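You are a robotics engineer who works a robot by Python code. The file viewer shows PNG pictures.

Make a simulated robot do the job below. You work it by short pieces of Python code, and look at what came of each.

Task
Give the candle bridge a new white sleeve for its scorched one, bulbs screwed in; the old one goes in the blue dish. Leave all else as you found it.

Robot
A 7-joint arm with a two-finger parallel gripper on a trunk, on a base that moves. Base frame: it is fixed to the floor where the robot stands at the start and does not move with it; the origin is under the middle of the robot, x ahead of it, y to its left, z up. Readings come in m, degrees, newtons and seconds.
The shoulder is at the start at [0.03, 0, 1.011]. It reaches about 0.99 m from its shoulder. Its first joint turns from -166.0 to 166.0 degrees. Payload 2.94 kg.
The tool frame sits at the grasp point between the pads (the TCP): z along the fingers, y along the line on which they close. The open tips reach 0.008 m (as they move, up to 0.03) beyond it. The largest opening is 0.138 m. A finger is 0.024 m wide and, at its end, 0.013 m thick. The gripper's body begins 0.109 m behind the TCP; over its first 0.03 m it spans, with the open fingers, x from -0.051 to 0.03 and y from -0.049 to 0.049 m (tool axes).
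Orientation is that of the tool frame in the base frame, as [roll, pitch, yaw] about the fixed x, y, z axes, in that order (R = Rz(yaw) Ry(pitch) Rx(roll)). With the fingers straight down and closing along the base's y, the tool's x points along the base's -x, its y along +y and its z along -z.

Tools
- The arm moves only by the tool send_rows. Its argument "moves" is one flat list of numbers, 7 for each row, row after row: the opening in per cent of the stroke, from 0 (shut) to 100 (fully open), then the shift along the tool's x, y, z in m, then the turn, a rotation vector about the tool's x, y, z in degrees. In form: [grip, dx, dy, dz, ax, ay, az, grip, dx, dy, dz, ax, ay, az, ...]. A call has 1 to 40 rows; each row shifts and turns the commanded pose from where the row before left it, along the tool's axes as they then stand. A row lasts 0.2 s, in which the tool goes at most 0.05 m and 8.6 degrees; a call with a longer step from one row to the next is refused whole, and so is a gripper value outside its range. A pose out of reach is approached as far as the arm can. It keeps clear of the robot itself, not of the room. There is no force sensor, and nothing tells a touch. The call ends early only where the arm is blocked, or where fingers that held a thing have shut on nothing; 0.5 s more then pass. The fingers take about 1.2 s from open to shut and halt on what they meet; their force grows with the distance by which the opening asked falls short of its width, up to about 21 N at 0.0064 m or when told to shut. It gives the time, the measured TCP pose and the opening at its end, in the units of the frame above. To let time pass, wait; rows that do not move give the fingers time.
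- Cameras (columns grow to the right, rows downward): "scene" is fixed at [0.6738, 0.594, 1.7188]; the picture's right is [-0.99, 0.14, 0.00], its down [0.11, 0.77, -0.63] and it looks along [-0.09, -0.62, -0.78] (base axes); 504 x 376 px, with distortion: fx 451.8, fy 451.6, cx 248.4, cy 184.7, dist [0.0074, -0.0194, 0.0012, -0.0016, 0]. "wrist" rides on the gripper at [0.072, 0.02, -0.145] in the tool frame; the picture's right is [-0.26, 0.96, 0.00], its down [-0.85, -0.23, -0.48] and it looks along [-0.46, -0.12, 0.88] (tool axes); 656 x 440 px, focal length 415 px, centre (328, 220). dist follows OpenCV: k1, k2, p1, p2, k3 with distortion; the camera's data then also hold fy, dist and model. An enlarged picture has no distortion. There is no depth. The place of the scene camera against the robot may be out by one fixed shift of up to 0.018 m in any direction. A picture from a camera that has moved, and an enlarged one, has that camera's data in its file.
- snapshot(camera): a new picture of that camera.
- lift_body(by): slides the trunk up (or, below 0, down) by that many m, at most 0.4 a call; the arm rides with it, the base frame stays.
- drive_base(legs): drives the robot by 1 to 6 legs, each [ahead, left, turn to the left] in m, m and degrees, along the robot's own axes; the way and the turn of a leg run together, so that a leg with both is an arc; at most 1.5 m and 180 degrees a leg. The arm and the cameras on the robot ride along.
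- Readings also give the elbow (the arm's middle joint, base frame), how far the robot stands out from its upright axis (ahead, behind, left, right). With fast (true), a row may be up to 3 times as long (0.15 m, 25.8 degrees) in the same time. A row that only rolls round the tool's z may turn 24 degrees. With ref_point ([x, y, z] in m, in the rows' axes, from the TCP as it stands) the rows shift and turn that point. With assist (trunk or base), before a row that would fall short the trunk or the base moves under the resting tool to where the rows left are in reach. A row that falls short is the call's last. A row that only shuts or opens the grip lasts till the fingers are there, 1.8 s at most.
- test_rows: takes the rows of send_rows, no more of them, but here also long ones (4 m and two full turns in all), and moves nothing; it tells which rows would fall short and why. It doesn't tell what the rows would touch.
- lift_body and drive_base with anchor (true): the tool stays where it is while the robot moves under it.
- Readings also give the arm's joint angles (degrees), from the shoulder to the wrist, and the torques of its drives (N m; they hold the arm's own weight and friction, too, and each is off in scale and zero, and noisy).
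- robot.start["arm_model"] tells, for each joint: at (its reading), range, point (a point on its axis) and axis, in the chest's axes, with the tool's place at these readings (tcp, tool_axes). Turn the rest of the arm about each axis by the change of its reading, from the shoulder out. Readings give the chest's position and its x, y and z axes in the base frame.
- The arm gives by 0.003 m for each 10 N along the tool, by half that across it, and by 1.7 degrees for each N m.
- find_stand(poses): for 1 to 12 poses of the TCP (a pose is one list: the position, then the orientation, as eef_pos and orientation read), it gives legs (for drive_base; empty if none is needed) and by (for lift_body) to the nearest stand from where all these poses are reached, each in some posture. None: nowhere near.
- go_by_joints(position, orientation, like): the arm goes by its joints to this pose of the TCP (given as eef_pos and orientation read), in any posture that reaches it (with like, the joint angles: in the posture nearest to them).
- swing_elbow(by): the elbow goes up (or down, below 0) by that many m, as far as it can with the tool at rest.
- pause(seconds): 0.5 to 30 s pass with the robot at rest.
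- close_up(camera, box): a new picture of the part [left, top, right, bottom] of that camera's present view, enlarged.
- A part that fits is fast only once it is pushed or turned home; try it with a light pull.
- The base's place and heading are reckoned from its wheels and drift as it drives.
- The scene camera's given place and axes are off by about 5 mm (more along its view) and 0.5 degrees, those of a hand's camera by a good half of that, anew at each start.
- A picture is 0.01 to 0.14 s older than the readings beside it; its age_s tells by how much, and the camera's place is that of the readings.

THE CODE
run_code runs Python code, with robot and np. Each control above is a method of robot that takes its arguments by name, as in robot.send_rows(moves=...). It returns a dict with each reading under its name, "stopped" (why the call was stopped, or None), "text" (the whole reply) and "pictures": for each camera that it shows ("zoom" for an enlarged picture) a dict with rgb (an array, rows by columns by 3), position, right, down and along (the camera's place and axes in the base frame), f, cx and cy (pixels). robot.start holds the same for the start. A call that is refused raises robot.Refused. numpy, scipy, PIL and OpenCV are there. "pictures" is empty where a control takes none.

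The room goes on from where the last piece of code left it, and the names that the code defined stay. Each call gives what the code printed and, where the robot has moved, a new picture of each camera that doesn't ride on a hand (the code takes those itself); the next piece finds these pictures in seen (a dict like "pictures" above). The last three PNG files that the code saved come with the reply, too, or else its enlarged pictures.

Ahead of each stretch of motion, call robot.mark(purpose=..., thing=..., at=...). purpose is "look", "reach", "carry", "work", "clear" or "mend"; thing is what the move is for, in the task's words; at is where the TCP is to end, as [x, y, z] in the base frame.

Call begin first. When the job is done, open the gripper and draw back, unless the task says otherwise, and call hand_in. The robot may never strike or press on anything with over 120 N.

Request:
begin()

```text
The code runs in /workdir/runs/start0.
time_s: 0.0
eef_pos: [0.3274, 0.2907, 1.1421]
orientation: [-179.9, 0.0, -179.9]
opening: 0.1379
joint angles: [-38.7, 5.2, 6.3, 82.7, -0.6, 92.1, 44.9]
joint torques: [-0.3, -11.65, -0.74, -8.06, 0.05, 0.04, 0.01]
elbow: [0.0786, 0.049, 1.3681]
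trunk travel left (down, up): [-0.232, 0.222]
robot x, y, heading: [-0.0015, -0.0016, -0.2]
stands out: [0.378, 0.283, 0.383, 0.283]
chest position: [-0.0008, -0.0007, 1.0118]
chest axes: [[1.0, 0.0, 0.0], [0.0, 1.0, 0.0], [0.0, 0.0, 1.0]]
at 0 s; pictures: scene
```

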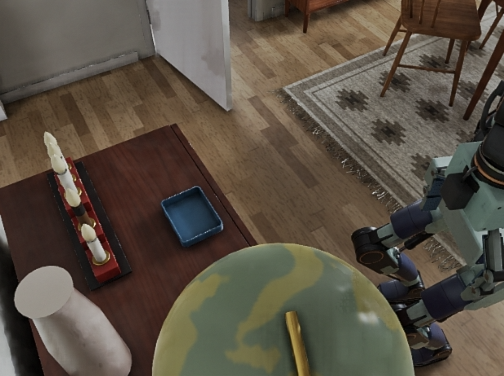

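```python
print(robot.start.keys())
print(robot.start['text'])
print(robot.start['arm_model'])
from PIL import Image
for k,p in robot.start['pictures'].items():
    print(k,{a:b for a,b in p.items() if a!='rgb'})
r=robot.close_up(camera='scene',box=[20,110,240,300])
Image.fromarray(r['pictures']['zoom']['rgb']).save('z1.png')
print({a:b for a,b in r['pictures']['zoom'].items() if a!='rgb'}, r['pictures']['zoom']['rgb'].shape)
r=robot.snapshot(camera='wrist')
Image.fromarray(r['pictures']['wrist']['rgb']).save('w.png')
print(r['text'])
```

```text
dict_keys(['stopped', 'text', 'time_s', 'eef_pos', 'orientation', 'opening', 'joint angles', 'joint torques', 'elbow', 'trunk travel left (down, up)', 'robot x, y, heading', 'stands out', 'chest position', 'chest axes', 'pictures', 'arm_model'])
time_s: 0.0
eef_pos: [0.3274, 0.2907, 1.1421]
orientation: [-179.9, 0.0, -179.9]
opening: 0.1379
joint angles: [-38.7, 5.2, 6.3, 82.7, -0.6, 92.1, 44.9]
joint torques: [-0.3, -11.65, -0.74, -8.06, 0.05, 0.04, 0.01]
elbow: [0.0786, 0.049, 1.3681]
trunk travel left (down, up): [-0.232, 0.222]
robot x, y, heading: [-0.0015, -0.0016, -0.2]
stands out: [0.378, 0.283, 0.383, 0.283]
chest position: [-0.0008, -0.0007, 1.0118]
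chest axes: [[1.0, 0.0, 0.0], [0.0, 1.0, 0.0], [0.0, 0.0, 1.0]]
{'at': [-38.68, 5.25, 6.29, 82.66, -0.57, 92.12, 44.92], 'range': [[-164.0, 164.0], [-84.0, 118.0], [-147.0, 147.0], [2.0, 147.0], [-164.0, 164.0], [-115.0, 115.0], [-172.0, 172.0]], 'point': [[0.03, 0.0, -0.14], [0.03, 0.0, 0.0], [0.0377, 0.0062, 0.1075], [0.0798, 0.0447, 0.3554], [0.1584, 0.1226, 0.3937], [0.3268, 0.2905, 0.4025], [0.3268, 0.2905, 0.3325]], 'axis': [[0.0, 0.0, -1.0], [-0.6249, 0.7807, 0.0], [0.0714, 0.0572, 0.9958], [-0.7063, 0.7079, 0.01], [0.7077, 0.7056, 0.037], [-0.7061, 0.7081, 0.0], [0.0, 0.0, -1.0]], 'slides': [False, False, False, False, False, False, False], 'tcp': [0.3268, 0.2905, 0.1305], 'tool_axes': [[-1.0, 0.0001, 0.0], [0.0001, 1.0, 0.0], [0.0, 0.0, -1.0]]}
scene {'position': array([0.6738, 0.594 , 1.7188]), 'right': array([-0.9906,  0.1371,  0.    ]), 'down': array([ 0.1069,  0.772 , -0.6266]), 'along': array([-0.0859, -0.6207, -0.7793]), 'f': 451.8, 'cx': 248.4, 'cy': 184.7, 'fy': 451.6, 'dist': array([ 0.0074, -0.0194,  0.0012, -0.0016,  0.    ]), 'model': 'radial', 'age_s': 0.057}
wrist {'position': array([0.2555, 0.311 , 1.2857]), 'right': array([ 2.615e-01,  9.652e-01, -3.000e-04]), 'down': array([ 0.8483, -0.2297,  0.4771]), 'along': array([ 0.4604, -0.125 , -0.8788]), 'f': 414.7, 'cx': 328.0, 'cy': 220.0, 'age_s': 0.02}
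{'position': array([0.6738, 0.594 , 1.7188]), 'right': array([-0.9906,  0.1371,  0.    ]), 'down': array([ 0.1069,  0.772 , -0.6266]), 'along': array([-0.0859, -0.6207, -0.7793]), 'f': 894.9, 'cx': 485.8, 'cy': 148.1, 'age_s': 0.057} (376, 504, 3)
taken
at 0 s; pictures: z1.png, w.png
```

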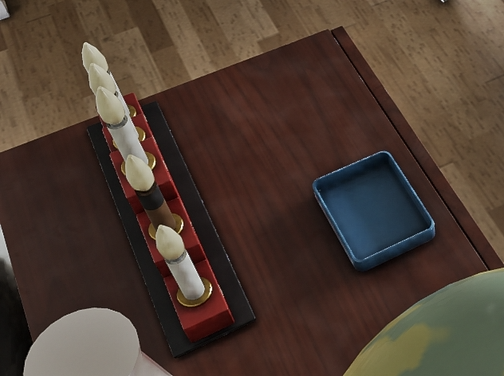

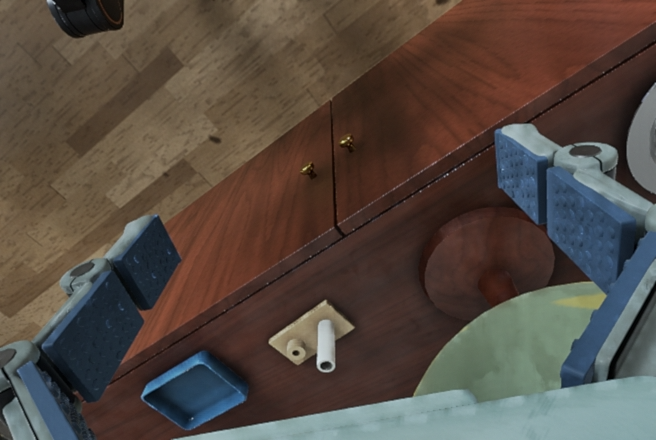

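```python
def zoom(cam,box,name):
    r=robot.close_up(camera=cam,box=box); p=r['pictures']['zoom']
    Image.fromarray(p['rgb']).resize((p['rgb'].shape[1]*2,p['rgb'].shape[0]*2),Image.LANCZOS).save(name); return p
W0=r['pictures']['wrist']; S0=robot.start['pictures']['scene']
zw0=zoom('wrist',[250,285,380,385],'a.png')
zs1=zoom('scene',[40,170,150,290],'b.png')
zs2=zoom('scene',[20,120,120,220],'c.png')
for p in (zw0,zs1,zs2): print({a:b for a,b in p.items() if a!='rgb'},p['rgb'].shape)
```

```text
{'position': array([0.2555, 0.311 , 1.2857]), 'right': array([ 2.615e-01,  9.652e-01, -3.000e-04]), 'down': array([ 0.8483, -0.2297,  0.4771]), 'along': array([ 0.4604, -0.125 , -0.8788]), 'f': 1824.5, 'cx': 385.2, 'cy': -286.0, 'age_s': 0.02} (440, 656, 3)
{'position': array([0.6738, 0.594 , 1.7188]), 'right': array([-0.9906,  0.1371,  0.    ]), 'down': array([ 0.1069,  0.772 , -0.6266]), 'along': array([-0.0859, -0.6207, -0.7793]), 'f': 1417.8, 'cx': 732.1, 'cy': 46.5, 'age_s': 0.057} (376, 504, 3)
{'position': array([0.6738, 0.594 , 1.7188]), 'right': array([-0.9906,  0.1371,  0.    ]), 'down': array([ 0.1069,  0.772 , -0.6266]), 'along': array([-0.0859, -0.6207, -0.7793]), 'f': 1700.9, 'cx': 922.0, 'cy': 243.8, 'age_s': 0.057} (376, 504, 3)
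at 0 s; pictures: a.png, b.png, c.png
```

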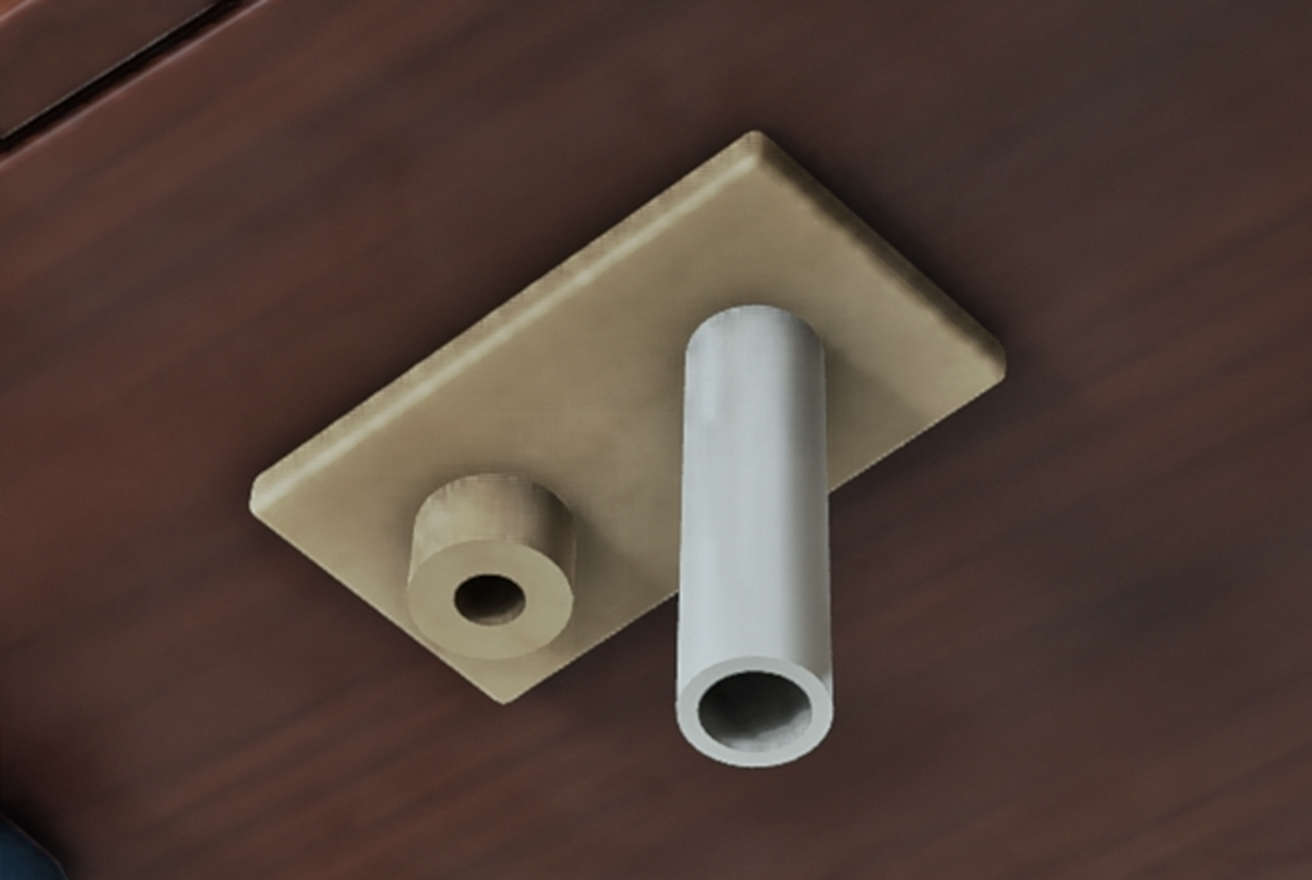

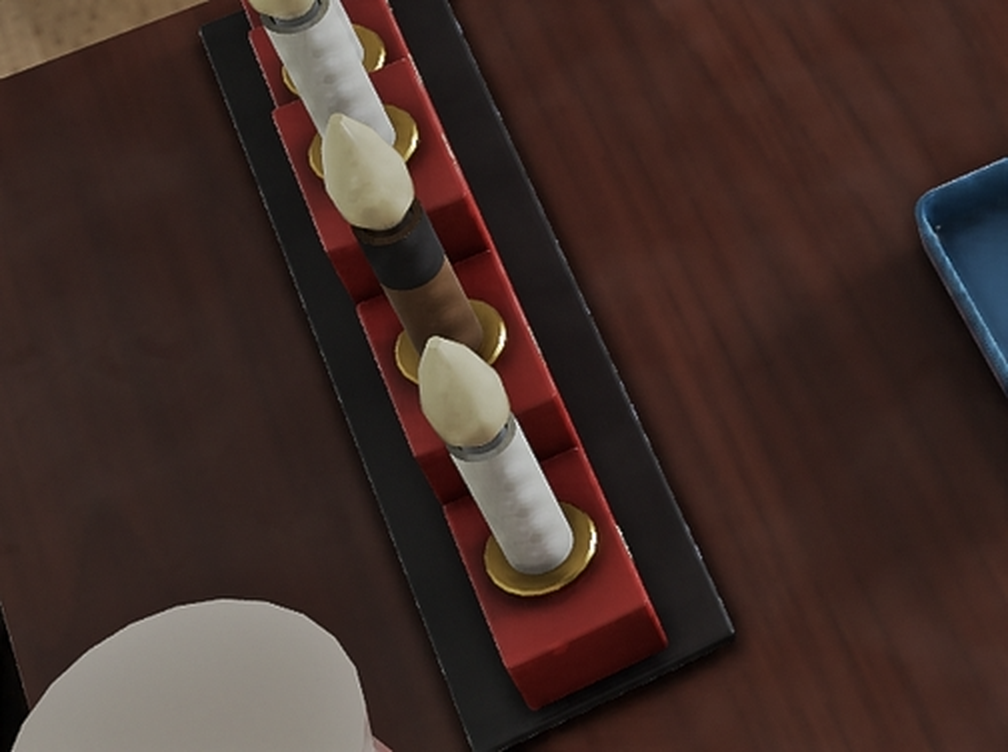

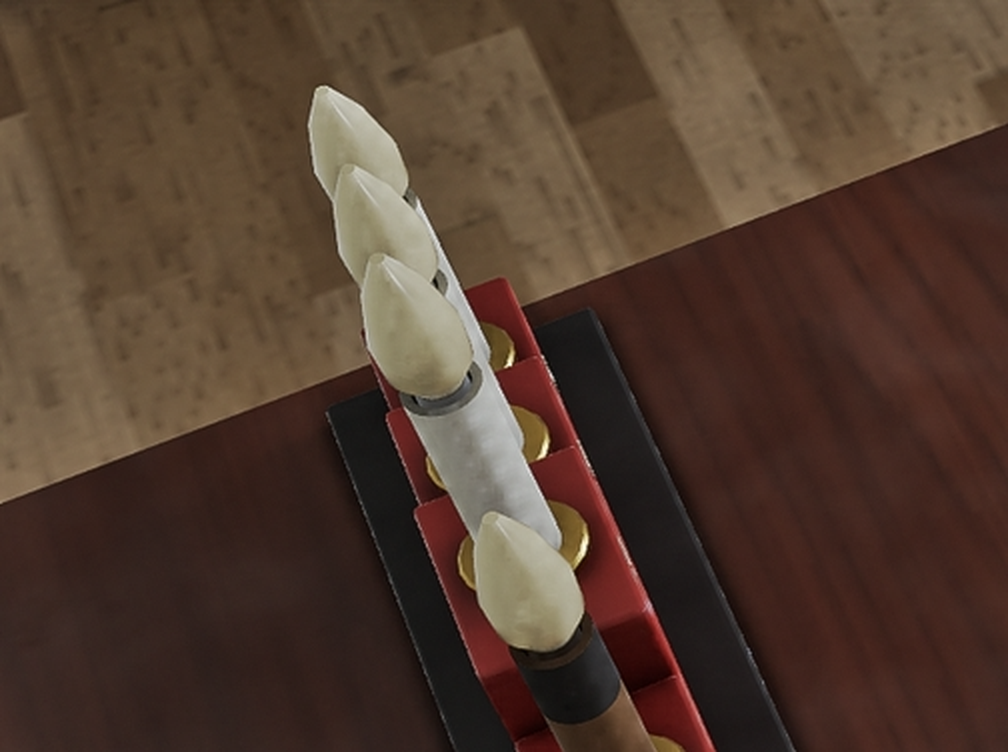

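```python
import cv2
from scipy.spatial.transform import Rotation as Rot
def ray(p,u,v):
    if 'dist' in p:
        K=np.array([[p['f'],0,p['cx']],[0,p.get('fy',p['f']),p['cy']],[0,0,1]])
        x,y=cv2.undistortPoints(np.array([[[u,v]]],float),K,np.array(p['dist']))[0,0]
    else: x=(u-p['cx'])/p['f']; y=(v-p['cy'])/p['f']
    d=np.array(p['along'])+x*np.array(p['right'])+y*np.array(p['down'])
    return np.array(p['position']),d/np.linalg.norm(d)
def atz(p,u,v,z):
    o,d=ray(p,u,v); return o+d*(z-o[2])/d[2]
def tri(*obs):
    A=np.zeros((3,3));b=np.zeros(3);rs=[ray(*o) for o in obs]
    for o,d in rs:
        M=np.eye(3)-np.outer(d,d);A+=M;b+=M@o
    X=np.linalg.solve(A,b)
    return X,[round(float(np.linalg.norm(np.cross(X-o,d))),4) for o,d in rs]
def proj(p,X):
    d=np.array(X)-np.array(p['position']); z=d@np.array(p['along'])
    return np.array([p['cx']+p['f']*(d@np.array(p['right']))/z,p['cy']+p['f']*(d@np.array(p['down']))/z]).T
np.set_printoptions(precision=4,suppress=True)
zw1=zoom('wrist',[130,340,270,440],'a.png')
zs3=zoom('scene',[150,175,240,255],'b.png')
```

```text
at 0 s; pictures: a.png, b.png
```

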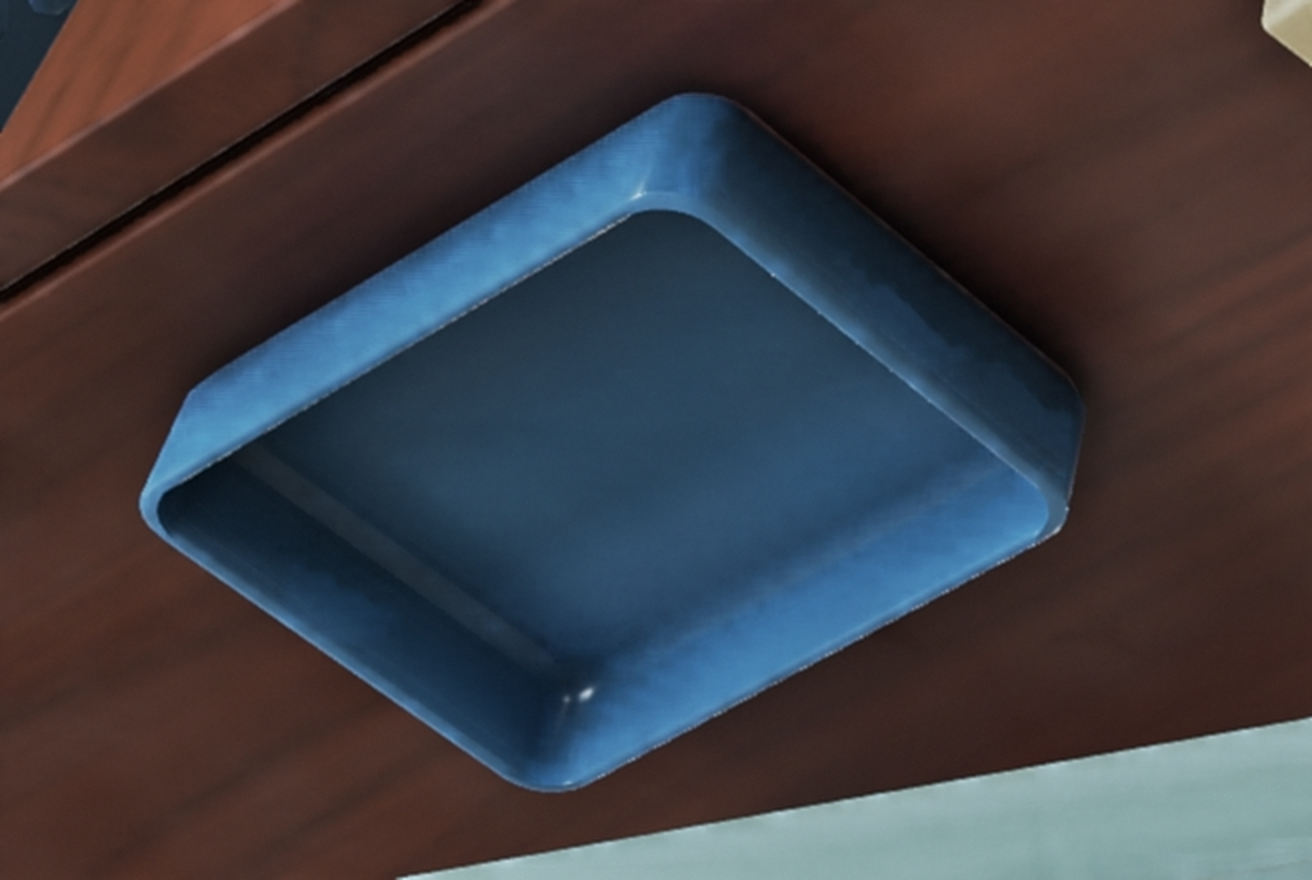

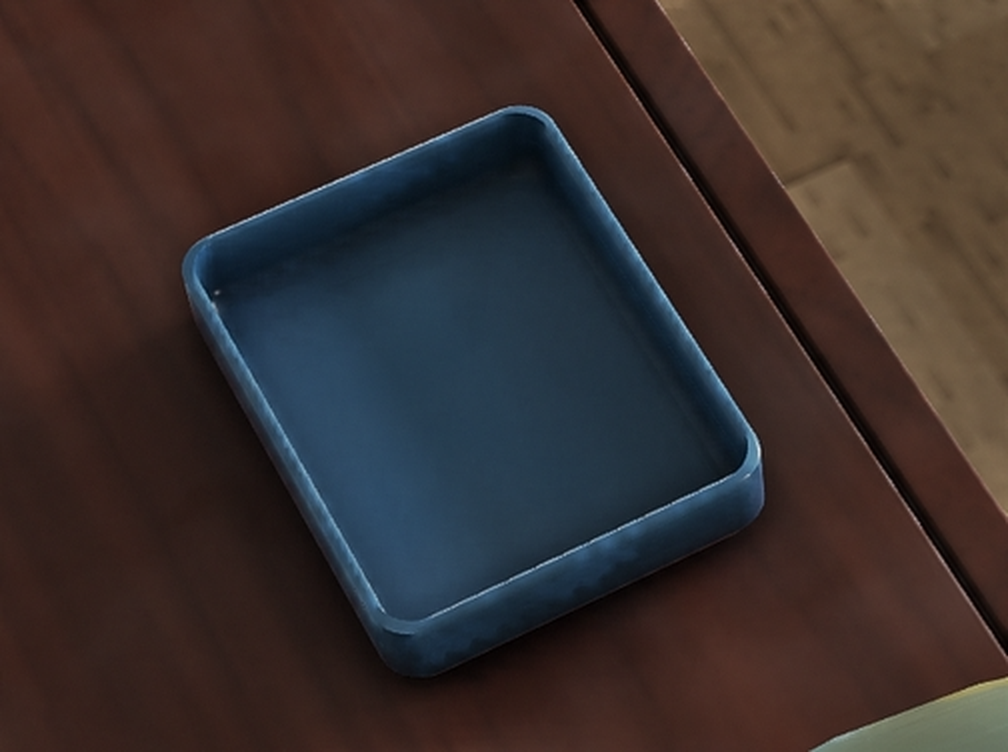

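```python
for a,b in [((146,510),(533,110)),((662,200),(756,466)),((1057,517),(394,627)),((551,789),(190,255))]:
    print(tri((zw1,a[0]/2,a[1]/2),(zs3,b[0]/2,b[1]/2)))
```

```text
(array([ 0.7008, -0.1013,  0.8608]), [0.0011, 0.0011])
(array([0.6549, 0.0151, 0.8602]), [0.0017, 0.0017])
(array([0.744 , 0.0495, 0.8603]), [0.0011, 0.0011])
(array([ 0.7895, -0.0663,  0.8604]), [0.0007, 0.0007])
at 0 s; pictures: none, as the robot has not moved
```

```python
print('bottom',tri((zw1,700/2,93/2),(zs3,758/2,520/2)))
zt=0.835
for n,(u,v),z in [('plate c1',(755,130),zt),('c1top',(757,152),zt+.008),('c2',(251,506),zt+.008),('c3',(504,703),zt+.008),('c4',(1004,378),zt+.008),('sleeve base',(755,356),zt+.008),('sleeve top',(755,711),zt+.08),('sleeve top',(755,711),zt+.09),('hole',(490,599),zt+.025),('hole base',(495,531),zt+.008)]:
    print(n,atz(zw0,u/2,v/2,z))
for n,p,(u,v),z in [('mat1',zs1,(735,632),zt+.004),('mat2',zs1,(200,30),zt+.004),('mat3',zs2,(591,307),zt+.004),('mat2',zs2,(326,410),zt+.004),('red1',zs1,(666,645),zt+.004),('red2',zs1,(531,710),zt+.004)]:
    print(n,atz(p,u/2,v/2,z))
print('table edge',atz(S0,177,123,zt),atz(S0,256,243,zt),atz(S0,0,187,zt),atz(W0,335,230,zt))
print('globe base',atz(W0,490,263,zt+.015),atz(W0,425,268,zt+.015),atz(W0,554,255,zt+.015))
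# globe fit
from scipy.optimize import least_squares
obs=[(S0,153,360),(S0,170,305),(S0,210,265),(S0,280,243),(S0,340,258),(S0,390,303),(S0,412,365),(W0,414,393),(W0,440,349),(W0,490,308),(W0,540,288),(W0,580,282)]
def res(x): 
    return [np.linalg.norm(np.cross(x[:3]-o,d))-x[3] for o,d in (ray(*q) for q in obs)]
s=least_squares(res,[.6,.35,1.1,.15]);print(s.x,s.fun)
zoom('scene',[0,180,440,376],'a.png');zoom('wrist',[380,40,656,440],'b.png')
```

```text
bottom (array([0.6555, 0.0149, 0.8363]), [0.0019, 0.0019])
plate c1 [0.612  0.2118 0.835 ]
c1top [0.6099 0.2127 0.843 ]
c2 [0.6598 0.1128 0.843 ]
c3 [0.7141 0.1396 0.843 ]
c4 [0.665  0.2388 0.843 ]
sleeve base [0.65   0.2014 0.843 ]
sleeve top [0.6504 0.2016 0.915 ]
sleeve top [0.6398 0.2046 0.925 ]
hole [0.6735 0.1509 0.86  ]
hole base [0.6756 0.1499 0.843 ]
mat1 [0.859  0.0953 0.839 ]
mat2 [ 1.08   -0.2095  0.839 ]
mat3 [ 0.9961 -0.2459  0.839 ]
mat2 [ 1.0806 -0.2105  0.839 ]
red1 [0.8825 0.0971 0.839 ]
red2 [0.9269 0.1156 0.839 ]
table edge [ 0.745  -0.3587  0.835 ] [0.5826 0.061  0.835 ] [ 1.1907 -0.188   0.835 ] [0.5077 0.2516 0.835 ]
globe base [0.5972 0.4309 0.85  ] [0.5833 0.3502 0.85  ] [0.6059 0.5093 0.85  ]
[0.6103 0.4273 1.1327 0.1582] [-0.0008  0.0019 -0.0009 -0.0008  0.0003  0.0014 -0.0011 -0.0007  0.0003
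  0.0002  0.0003 -0.0003]
at 0 s; pictures: a.png, b.png
```

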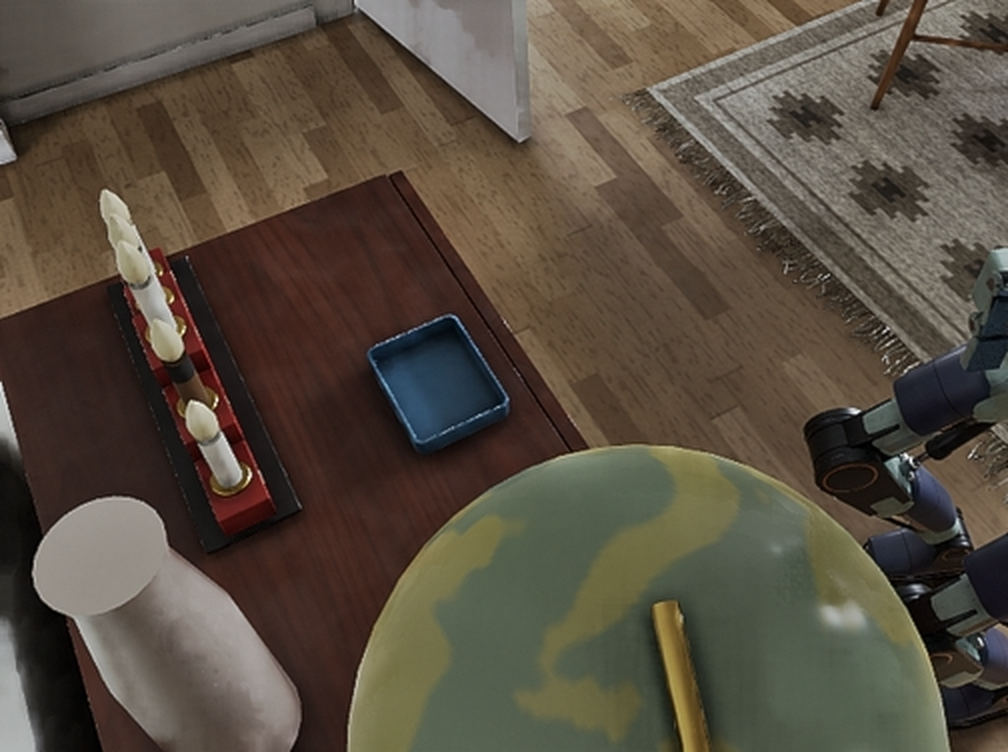

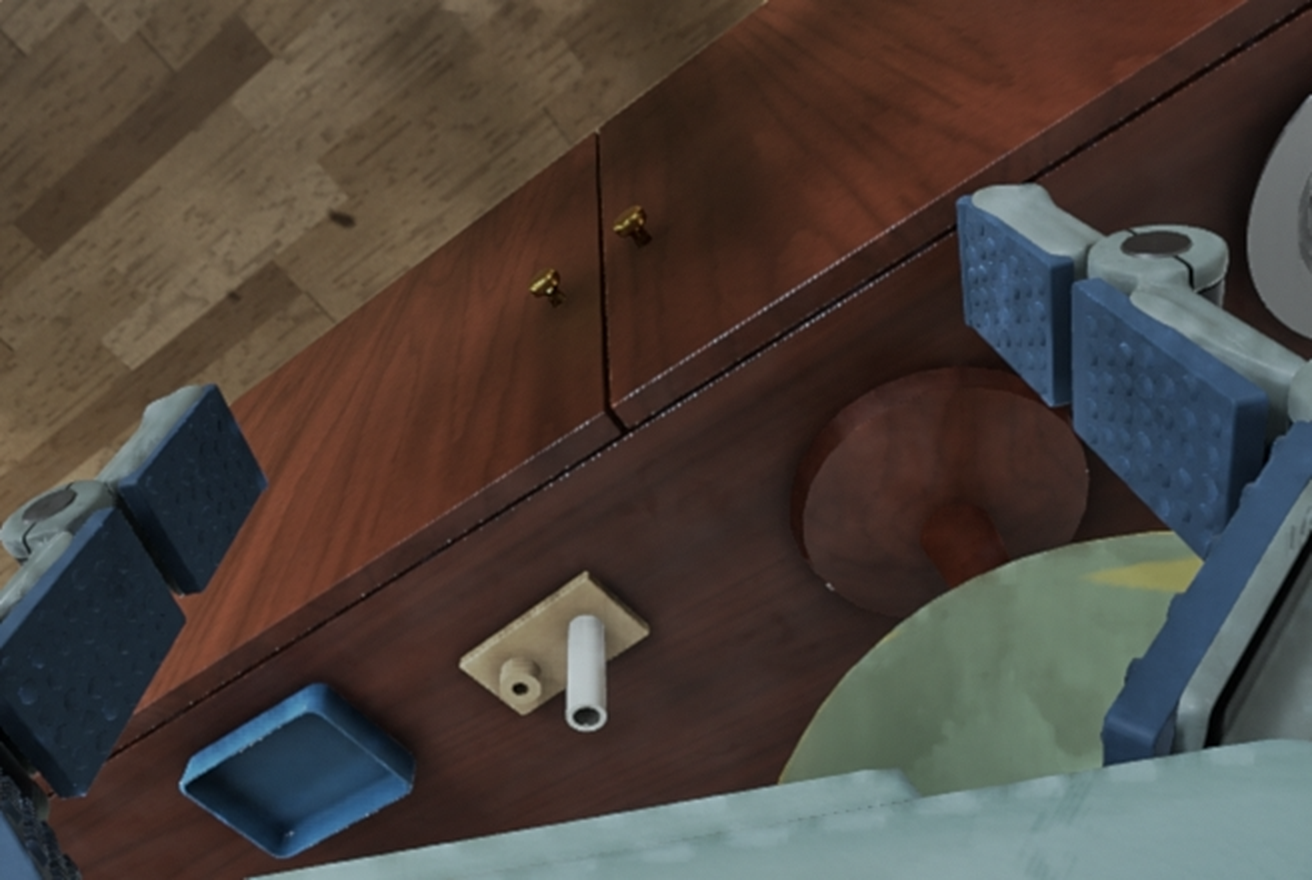

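```python
zoom('scene',[330,100,504,376],'a.png')
print('door',atz(S0,230,110,0),atz(S0,157,55,0),'rug',atz(S0,280,90,0),atz(S0,450,262,0))
poses=[[0.945,0.003,1.0,180,0,201],[0.945,0.003,1.1,180,0,201],[0.65,0.2,0.9,180,0,201],[0.72,-0.025,0.88,180,0,201]]
print(robot.find_stand(poses=poses)['text'])
AM=robot.start['arm_model']
def fk(q):
    T=np.eye(4);pts=[]
    for i in range(7):
        a=np.array(AM['axis'][i],float);a/=np.linalg.norm(a);p=np.array(AM['point'][i])
        pts.append(T[:3,:3]@p+T[:3,3])
        R=Rot.from_rotvec(a*np.radians(q[i]-AM['at'][i])).as_matrix()
        M=np.eye(4);M[:3,:3]=R;M[:3,3]=p-R@p;T=T@M
    return T[:3,:3]@np.array(AM['tcp'])+T[:3,3],T[:3,:3]@np.array(AM['tool_axes']).T,np.array(pts)
for e in (2,10,20,30,40,50,60): 
    p,R,pts=fk([0,0,0,e,0,0,0]);print(e,np.linalg.norm(pts[5]-pts[1]))
print(fk([0,0,0,0,0,0,0]))
```

```text
door [ 0.5128 -1.3242  0.    ] [ 0.9132 -1.9012  0.    ] rug [ 0.2023 -1.4572  0.    ] [-0.3154 -0.2349  0.    ]
legs: [[0.3, -0.075, 0.0]]
by: 0.2
2 0.7110756414564036
10 0.7132494996953047
20 0.7110816078052362
30 0.7035030373599813
40 0.6905715013838961
50 0.6723854809793696
60 0.6490834818152877
(array([0.03  , 0.0001, 0.982 ]), array([[ 1.    ,  0.0001,  0.    ],
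       [-0.0001,  1.    ,  0.0001],
       [-0.    , -0.0001,  1.    ]]), array([[ 0.03  ,  0.    , -0.14  ],
       [ 0.03  ,  0.    ,  0.    ],
       [ 0.03  ,  0.    ,  0.108 ],
       [ 0.0642,  0.    ,  0.36  ],
       [ 0.03  ,  0.    ,  0.472 ],
       [ 0.03  ,  0.0001,  0.71  ],
       [ 0.03  ,  0.0001,  0.78  ]]))
at 0 s; pictures: scene, a.png
```

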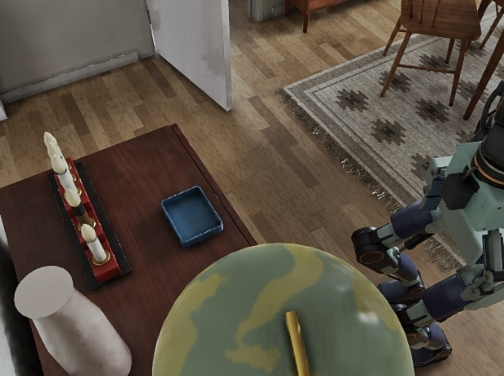

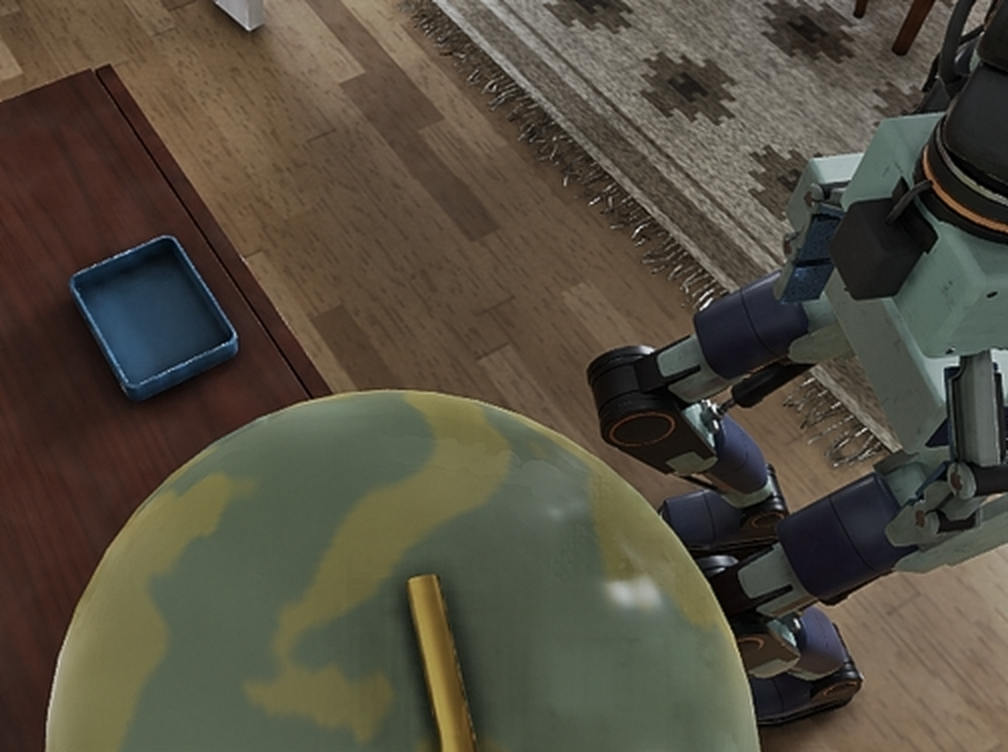

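```python
print('knee',tri((W0,88,20),(S0,364,240)))
robot.mark(purpose='reach',thing='candle bridge',at=[0.655,0.095,1.342])
r=robot.lift_body(by=0.2);print(r['text'])
W1=robot.snapshot(camera='wrist')['pictures']['wrist']
r=robot.drive_base(legs=[[0.328,-0.195,0]]);print(r['text'])
W2=robot.snapshot(camera='wrist')['pictures']['wrist']
Image.fromarray(W1['rgb']).save('a.png');Image.fromarray(W2['rgb']).resize((1312,880),Image.LANCZOS).save('b.png')
```

```text
knee (array([ 0.1782, -0.144 ,  0.4193]), [0.0067, 0.0067])
time_s: 3.0
eef_pos: [0.3273, 0.29, 1.3416]
orientation: [-179.9, 0.0, -179.9]
opening: 0.1379
joint angles: [-38.6, 5.2, 6.4, 82.7, -0.6, 92.1, 45.0]
joint torques: [-0.3, -12.02, -0.76, -8.44, 0.03, 0.12, 0.02]
elbow: [0.08, 0.0449, 1.5672]
trunk travel left (down, up): [-0.432, 0.022]
robot x, y, heading: [-0.0015, -0.0016, -0.2]
stands out: [0.378, 0.283, 0.384, 0.283]
chest position: [0.0002, 0.0011, 1.2109]
chest axes: [[1.0, 0.0, 0.0], [0.0, 1.0, -0.0001], [0.0, 0.0001, 1.0]]
time_s: 5.7
eef_pos: [0.6489, 0.105, 1.3408]
orientation: [180.0, 0.0, -179.4]
opening: 0.1379
joint angles: [-38.6, 5.2, 6.4, 82.6, -0.6, 92.2, 45.0]
joint torques: [-0.21, -11.68, -0.66, -8.11, 0.13, 0.05, -0.02]
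elbow: [0.4066, -0.1426, 1.5659]
trunk travel left (down, up): [-0.431, 0.022]
robot x, y, heading: [0.3264, -0.1877, 0.5]
stands out: [0.378, 0.283, 0.383, 0.283]
chest position: [0.3257, -0.1886, 1.2109]
chest axes: [[1.0, 0.0096, -0.0001], [-0.0096, 1.0, 0.0002], [0.0001, -0.0002, 1.0]]
at 6 s; pictures: scene, a.png, b.png
```

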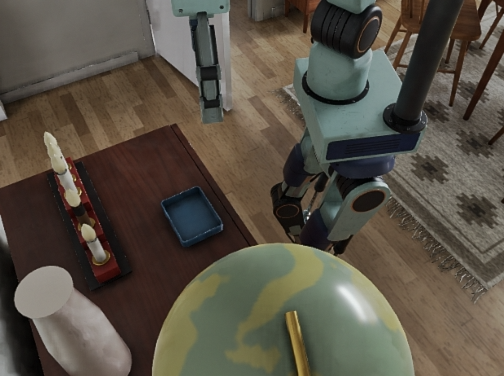

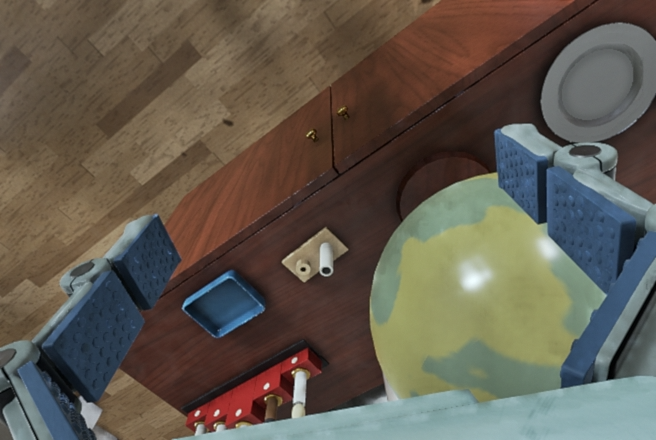

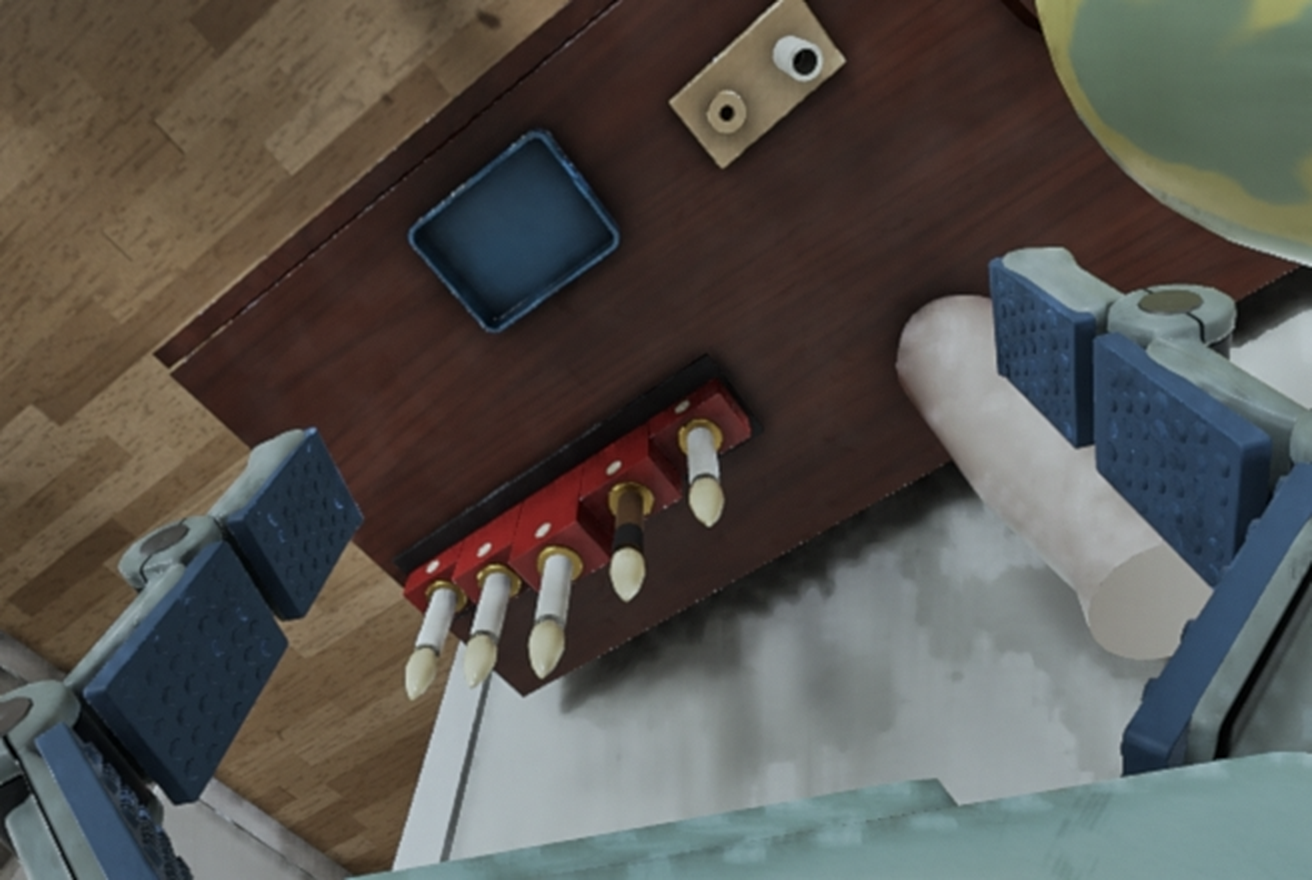

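```python
R2=r
print({a:b for a,b in W2.items() if a!='rgb'})
z2a=zoom('wrist',[190,170,400,360],'a.png')
z2b=zoom('wrist',[270,228,360,304],'b.png')
z2c=zoom('wrist',[325,0,435,86],'c.png')
```

```text
{'position': array([0.5769, 0.1247, 1.4851]), 'right': array([0.2528, 0.9675, 0.0006]), 'down': array([ 0.8507, -0.2225,  0.4763]), 'along': array([ 0.4611, -0.1199, -0.8793]), 'f': 414.7, 'cx': 328.0, 'cy': 220.0, 'age_s': 0.015}
at 6 s; pictures: a.png, b.png, c.png
```

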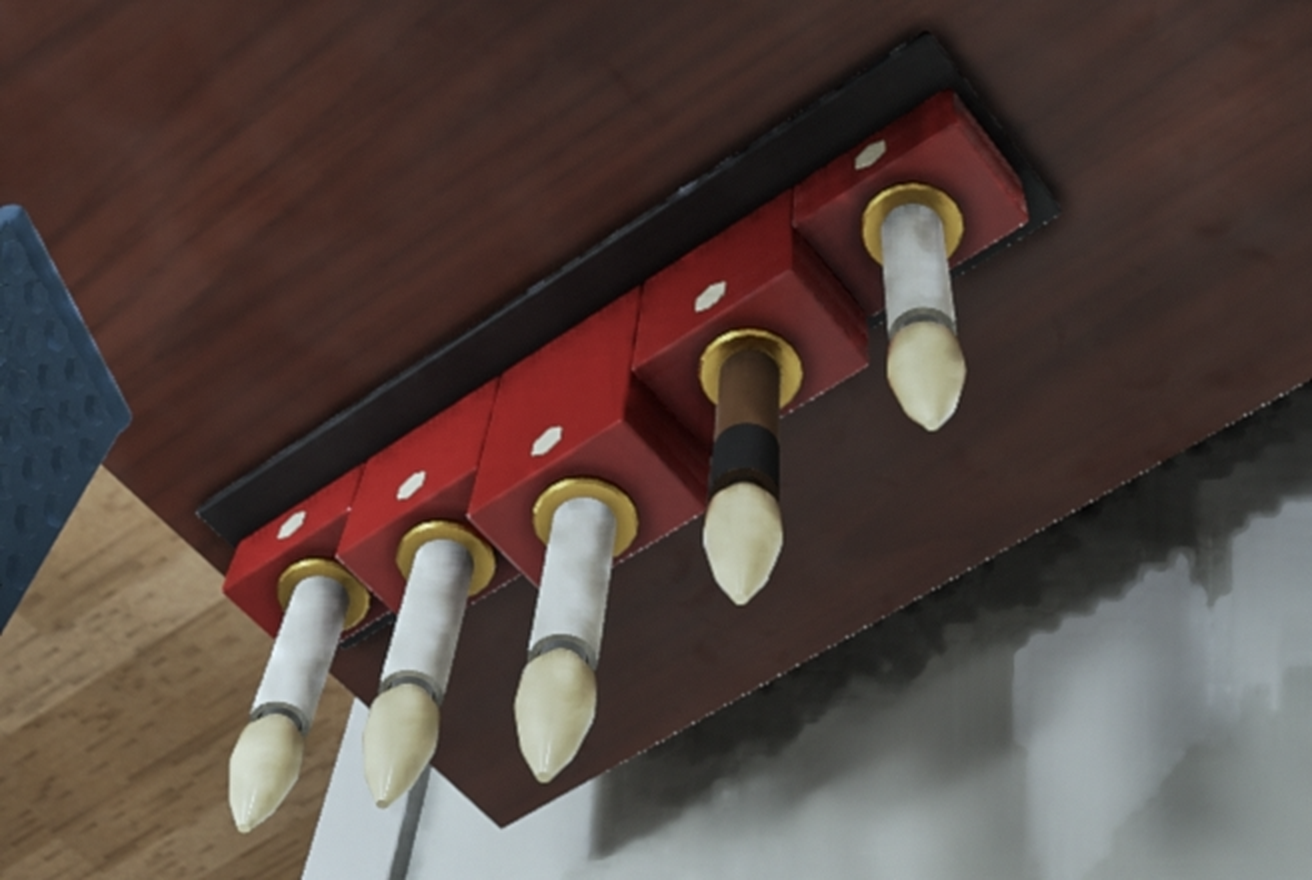

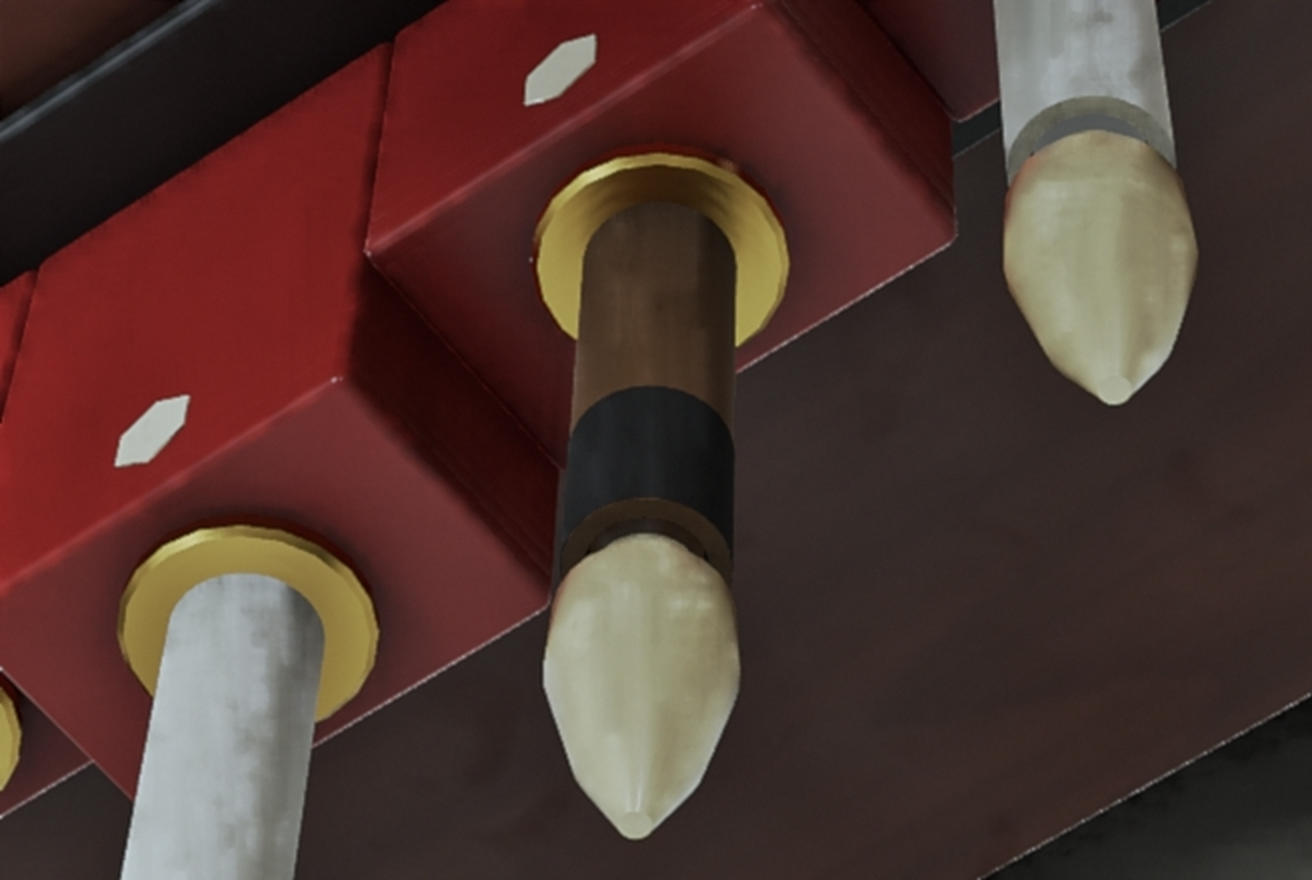

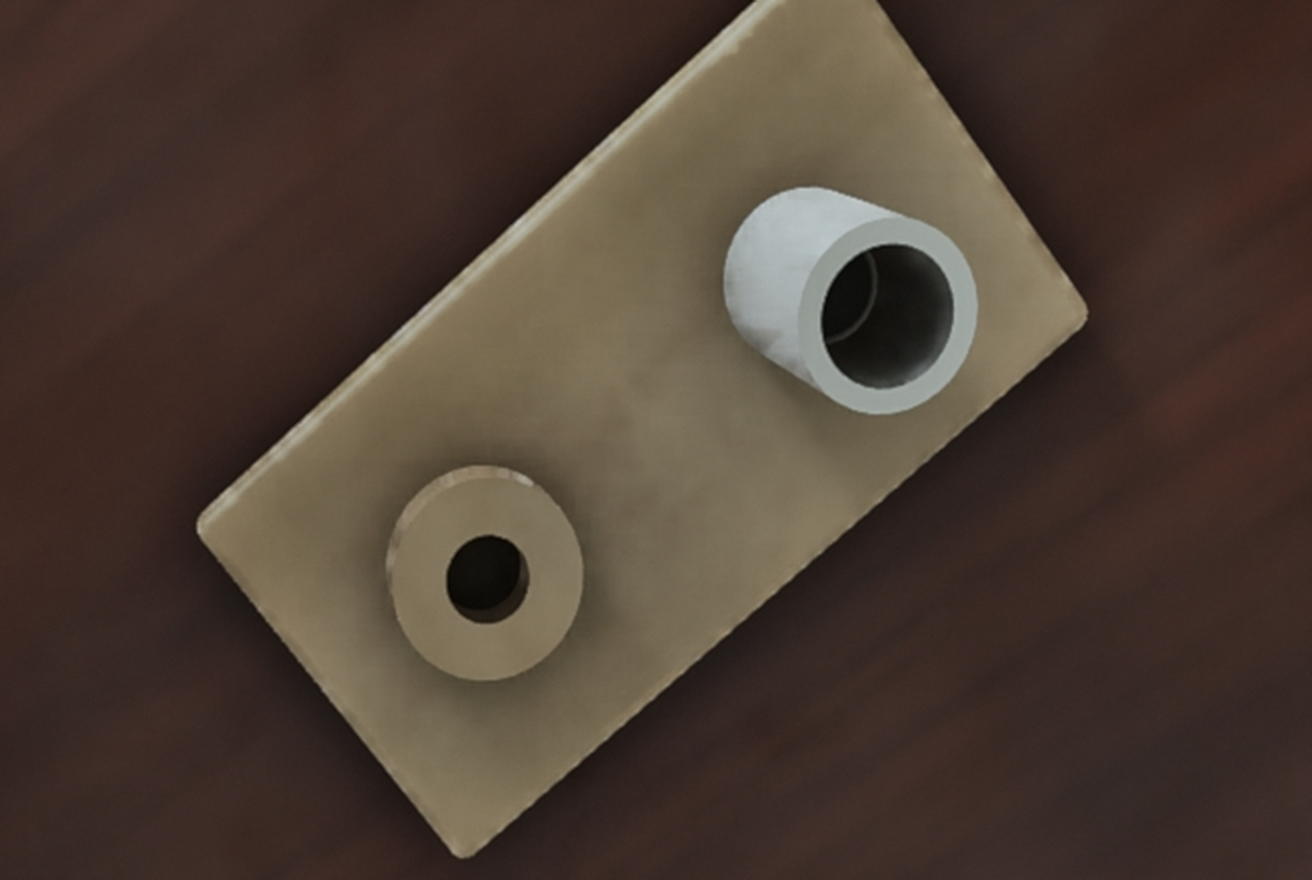

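```python
def T2(*obs): return tri(*[(p,u/2,v/2) for p,u,v in obs])
print('tip2',T2((z2b,635,825),(zs1,337,117)))
print('tip1',T2((z2b,1114,390),(zs1,435,339)))
print('tip3',T2((z2a,543,776),(zs2,378,257)))
print('tip4',T2((z2a,383,803),(zs2,349,167)))
print('tip5',T2((z2a,244,828),(zs2,322,89)))
print('ring2',T2((z2b,662,263),(zs1,451,344)))
print('ring1',T2((z2a,912,229),(zs1,541,547)))
print('sleevetop',T2((z2c,887,316),(zw0,755,711)))
print('hole',T2((z2c,488,579),(zw0,490,599)))
print('c3',T2((z2c,463,858),(zw0,504,703)))
print('dish',[atz(W2,u/2,v/2,.8604) for u,v in [(410,236),(540,131),(620,238),(494,332)]])
print('back edge',atz(W2,525/2,695/2,zt),atz(W2,940/2,466/2,zt))
print('vase top',tri((W2,1155/2,600/2),(S0,44,292)))
```

```text
tip2 (array([0.9428, 0.0063, 1.0235]), [0.0052, 0.0052])
tip1 (array([0.9141, 0.075 , 0.9959]), [0.0054, 0.0054])
tip3 (array([ 0.9718, -0.0637,  1.0512]), [0.005, 0.005])
tip4 (array([ 0.9995, -0.1331,  1.0181]), [0.0051, 0.0051])
tip5 (array([ 1.0286, -0.2043,  0.9837]), [0.0049, 0.0049])
ring2 (array([0.9417, 0.0069, 0.8981]), [0.0053, 0.0053])
ring1 (array([0.9133, 0.0753, 0.8707]), [0.0055, 0.0055])
sleevetop (array([0.6376, 0.2045, 0.9267]), [0.0006, 0.0006])
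hole (array([0.6621, 0.1545, 0.8712]), [0.0007, 0.0007])
c3 (array([0.6999, 0.144 , 0.8562]), [0.0009, 0.0009])
dish [array([ 0.6878, -0.096 ,  0.8604]), array([0.6412, 0.0228, 0.8604]), array([0.7294, 0.0571, 0.8604]), array([ 0.7766, -0.061 ,  0.8604])]
back edge [ 1.1824 -0.1779  0.835 ] [1.009  0.2785 0.835 ]
vase top (array([0.9017, 0.2966, 1.1615]), [0.0041, 0.0041])
at 6 s; pictures: none, as the robot has not moved
```

```python
def sh(p,d=(-0.0135,0.007,0)):
    q=dict(p);q['position']=np.array(p['position'])+np.array(d);return q
print('tip2',T2((z2b,635,825),(sh(zs1),337,117)))
print('tip1',T2((z2b,1114,390),(sh(zs1),435,339)))
print('tip3',T2((z2a,543,776),(sh(zs2),378,257)))
print('tip4',T2((z2a,383,803),(sh(zs2),349,167)))
print('tip5',T2((z2a,244,828),(sh(zs2),322,89)))
print('ring2',T2((z2b,662,263),(sh(zs1),451,344)))
print('sleevetop',T2((z2c,887,316),(sh(zw0),755,711)))
print('hole',T2((z2c,488,579),(sh(zw0),490,599)))
def Rof(r): return Rot.from_euler('xyz',r['orientation'],degrees=True).as_matrix()
def Rdown(yaw): # yaw 0: camera on the robot's side
    return Rot.from_euler('xyz',[180,0,180+yaw],degrees=True).as_matrix()
def ik(P,R,q0,r):
    C=np.array(r['chest axes']).T;c=np.array(r['chest position'])
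    lo,hi=np.array(AM['range']).T
    def f(q):
        p,Rr,_=fk(q)
        return np.r_[(C@p+c-P)*100,Rot.from_matrix(R.T@C@Rr).as_rotvec()*30,(q-q0)*1e-3*np.array([1,1,3,1,3,1,.1])]
    s=least_squares(f,np.clip(q0,lo+1,hi-1),bounds=(lo,hi));return s.x,np.abs(s.fun[:6]).max()
q0=np.array(R2['joint angles'])
for P in ([0.935,0.01,1.0],[0.935,0.01,1.1],[0.64,0.205,0.9],[0.66,0.155,0.88],[0.71,-0.02,0.88]):
    for yaw in (0,-60): print(P,yaw,ik(np.array(P),Rdown(yaw),q0,R2))
```

```text
tip2 (array([0.9333, 0.0106, 1.0269]), [0.0008, 0.0008])
tip1 (array([0.906 , 0.078 , 0.9974]), [0.0009, 0.0009])
tip3 (array([ 0.9606, -0.0575,  1.0565]), [0.0004, 0.0004])
tip4 (array([ 0.9872, -0.1251,  1.0251]), [0.0001, 0.0001])
tip5 (array([ 1.0152, -0.1941,  0.9923]), [0.0001, 0.0001])
ring2 (array([0.9334, 0.0106, 0.9005]), [0.0011, 0.0011])
sleevetop (array([0.6393, 0.2069, 0.9122]), [0.001, 0.001])
hole (array([0.6644, 0.1554, 0.8551]), [0.0008, 0.0008])
[0.935, 0.01, 1.0] 0 (array([-16.5547,  48.9913,   3.0914,  71.7795,  -2.7232,  59.2961,
        20.5201]), np.float64(6.742033340501052e-05))
[0.935, 0.01, 1.0] -60 (array([-16.5658,  48.9908,   3.0722,  71.7795,  -2.7064,  59.2957,
        80.5101]), np.float64(6.742673255288878e-05))
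[0.935, 0.01, 1.1] 0 (array([-16.3737,  42.8584,   3.5704,  65.8624,  -2.5707,  71.3493,
        20.3591]), np.float64(9.732266704753911e-05))
[0.935, 0.01, 1.1] -60 (array([-16.3834,  42.858 ,   3.553 ,  65.8623,  -2.5582,  71.349 ,
        80.352 ]), np.float64(9.711909687570852e-05))
[0.64, 0.205, 0.9] 0 (array([-51.1177,  43.1032,   3.149 , 104.9333,  -4.0727,  32.0767,
        57.4144]), np.float64(0.00021421663458681692))
[0.64, 0.205, 0.9] -60 (array([-51.138 ,  43.1025,   3.1232, 104.9333,  -4.0396,  32.0757,
       117.3877]), np.float64(0.00023226047690406417))
[0.66, 0.155, 0.88] 0 (array([-45.9169,  43.2809,   2.427 , 110.1734,  -3.7398,  26.6241,
        51.5719]), np.float64(0.00024428464898733744))
[0.66, 0.155, 0.88] -60 (array([-45.9377,  43.2803,   2.4014, 110.1734,  -3.7007,  26.6231,
       111.5392]), np.float64(0.0002578480010253099))
[0.71, -0.02, 0.88] 0 (array([-23.7172,  38.0959,   1.2992, 123.4547,  -2.5721,  18.4728,
        27.7221]), np.float64(0.0002857681446021626))
[0.71, -0.02, 0.88] -60 (array([-23.7388,  38.0957,   1.2746, 123.4547,  -2.5244,  18.4722,
        87.679 ]), np.float64(0.00027069791772723023))
at 6 s; pictures: none, as the robot has not moved
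```

```python
def totool(p,r):
    R=Rof(r);q=dict(p)
    q['position']=R.T@(np.array(p['position'])-np.array(r['eef_pos']))
    for k in ('right','down','along'): q[k]=R.T@np.array(p[k])
    return q
Wt=totool(W2,R2);print({k:Wt[k] for k in ('position','right','down','along')})
Wt0=totool(W0,robot.start);print({k:Wt0[k] for k in ('position','right','down','along')})
def aty(p,u,v,y):
    o,d=ray(p,u,v); return o+d*(y-o[1])/d[1]
for u,v in [(990,262),(1077,319),(1077,446),(998,371),(1095,340),(1250,440),(1097,468)]: print(aty(Wt,u/2,v/2,.069))
for u,v in [(316,428),(243,527),(298,619),(363,518),(228,545),(285,642),(103,697),(195,800)]: print(aty(Wt,u/2,v/2,-.069))
zf1=zoom('wrist',[470,110,656,300],'a.png');zf2=zoom('wrist',[20,200,200,410],'b.png');zsf=zoom('scene',[150,0,270,135],'c.png')
```

```text
{'position': array([ 0.0718,  0.0205, -0.1443]), 'right': array([-0.2629,  0.9648, -0.0006]), 'down': array([-0.8483, -0.2314, -0.4763]), 'along': array([-0.4598, -0.1247,  0.8793])}
{'position': array([ 0.0719,  0.0202, -0.1436]), 'right': array([-0.2632,  0.9647, -0.0014]), 'down': array([-0.8479, -0.232 , -0.4767]), 'along': array([-0.4602, -0.1243,  0.879 ])}
[0.0124 0.069  0.0077]
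[ 0.0146  0.069  -0.0288]
[-0.0083  0.069  -0.0273]
[-0.0108  0.069   0.0082]
[ 0.0135  0.069  -0.0345]
[ 0.0162  0.069  -0.069 ]
[-0.0084  0.069  -0.0342]
[ 0.013  -0.069   0.0091]
[ 0.0124 -0.069  -0.0264]
[-0.0083 -0.069  -0.0268]
[-0.0102 -0.069   0.0089]
[ 0.0126 -0.069  -0.0319]
[-0.0083 -0.069  -0.0328]
[ 0.0135 -0.069  -0.0663]
[-0.0083 -0.069  -0.0652]
at 6 s; pictures: a.png, b.png, c.png
```

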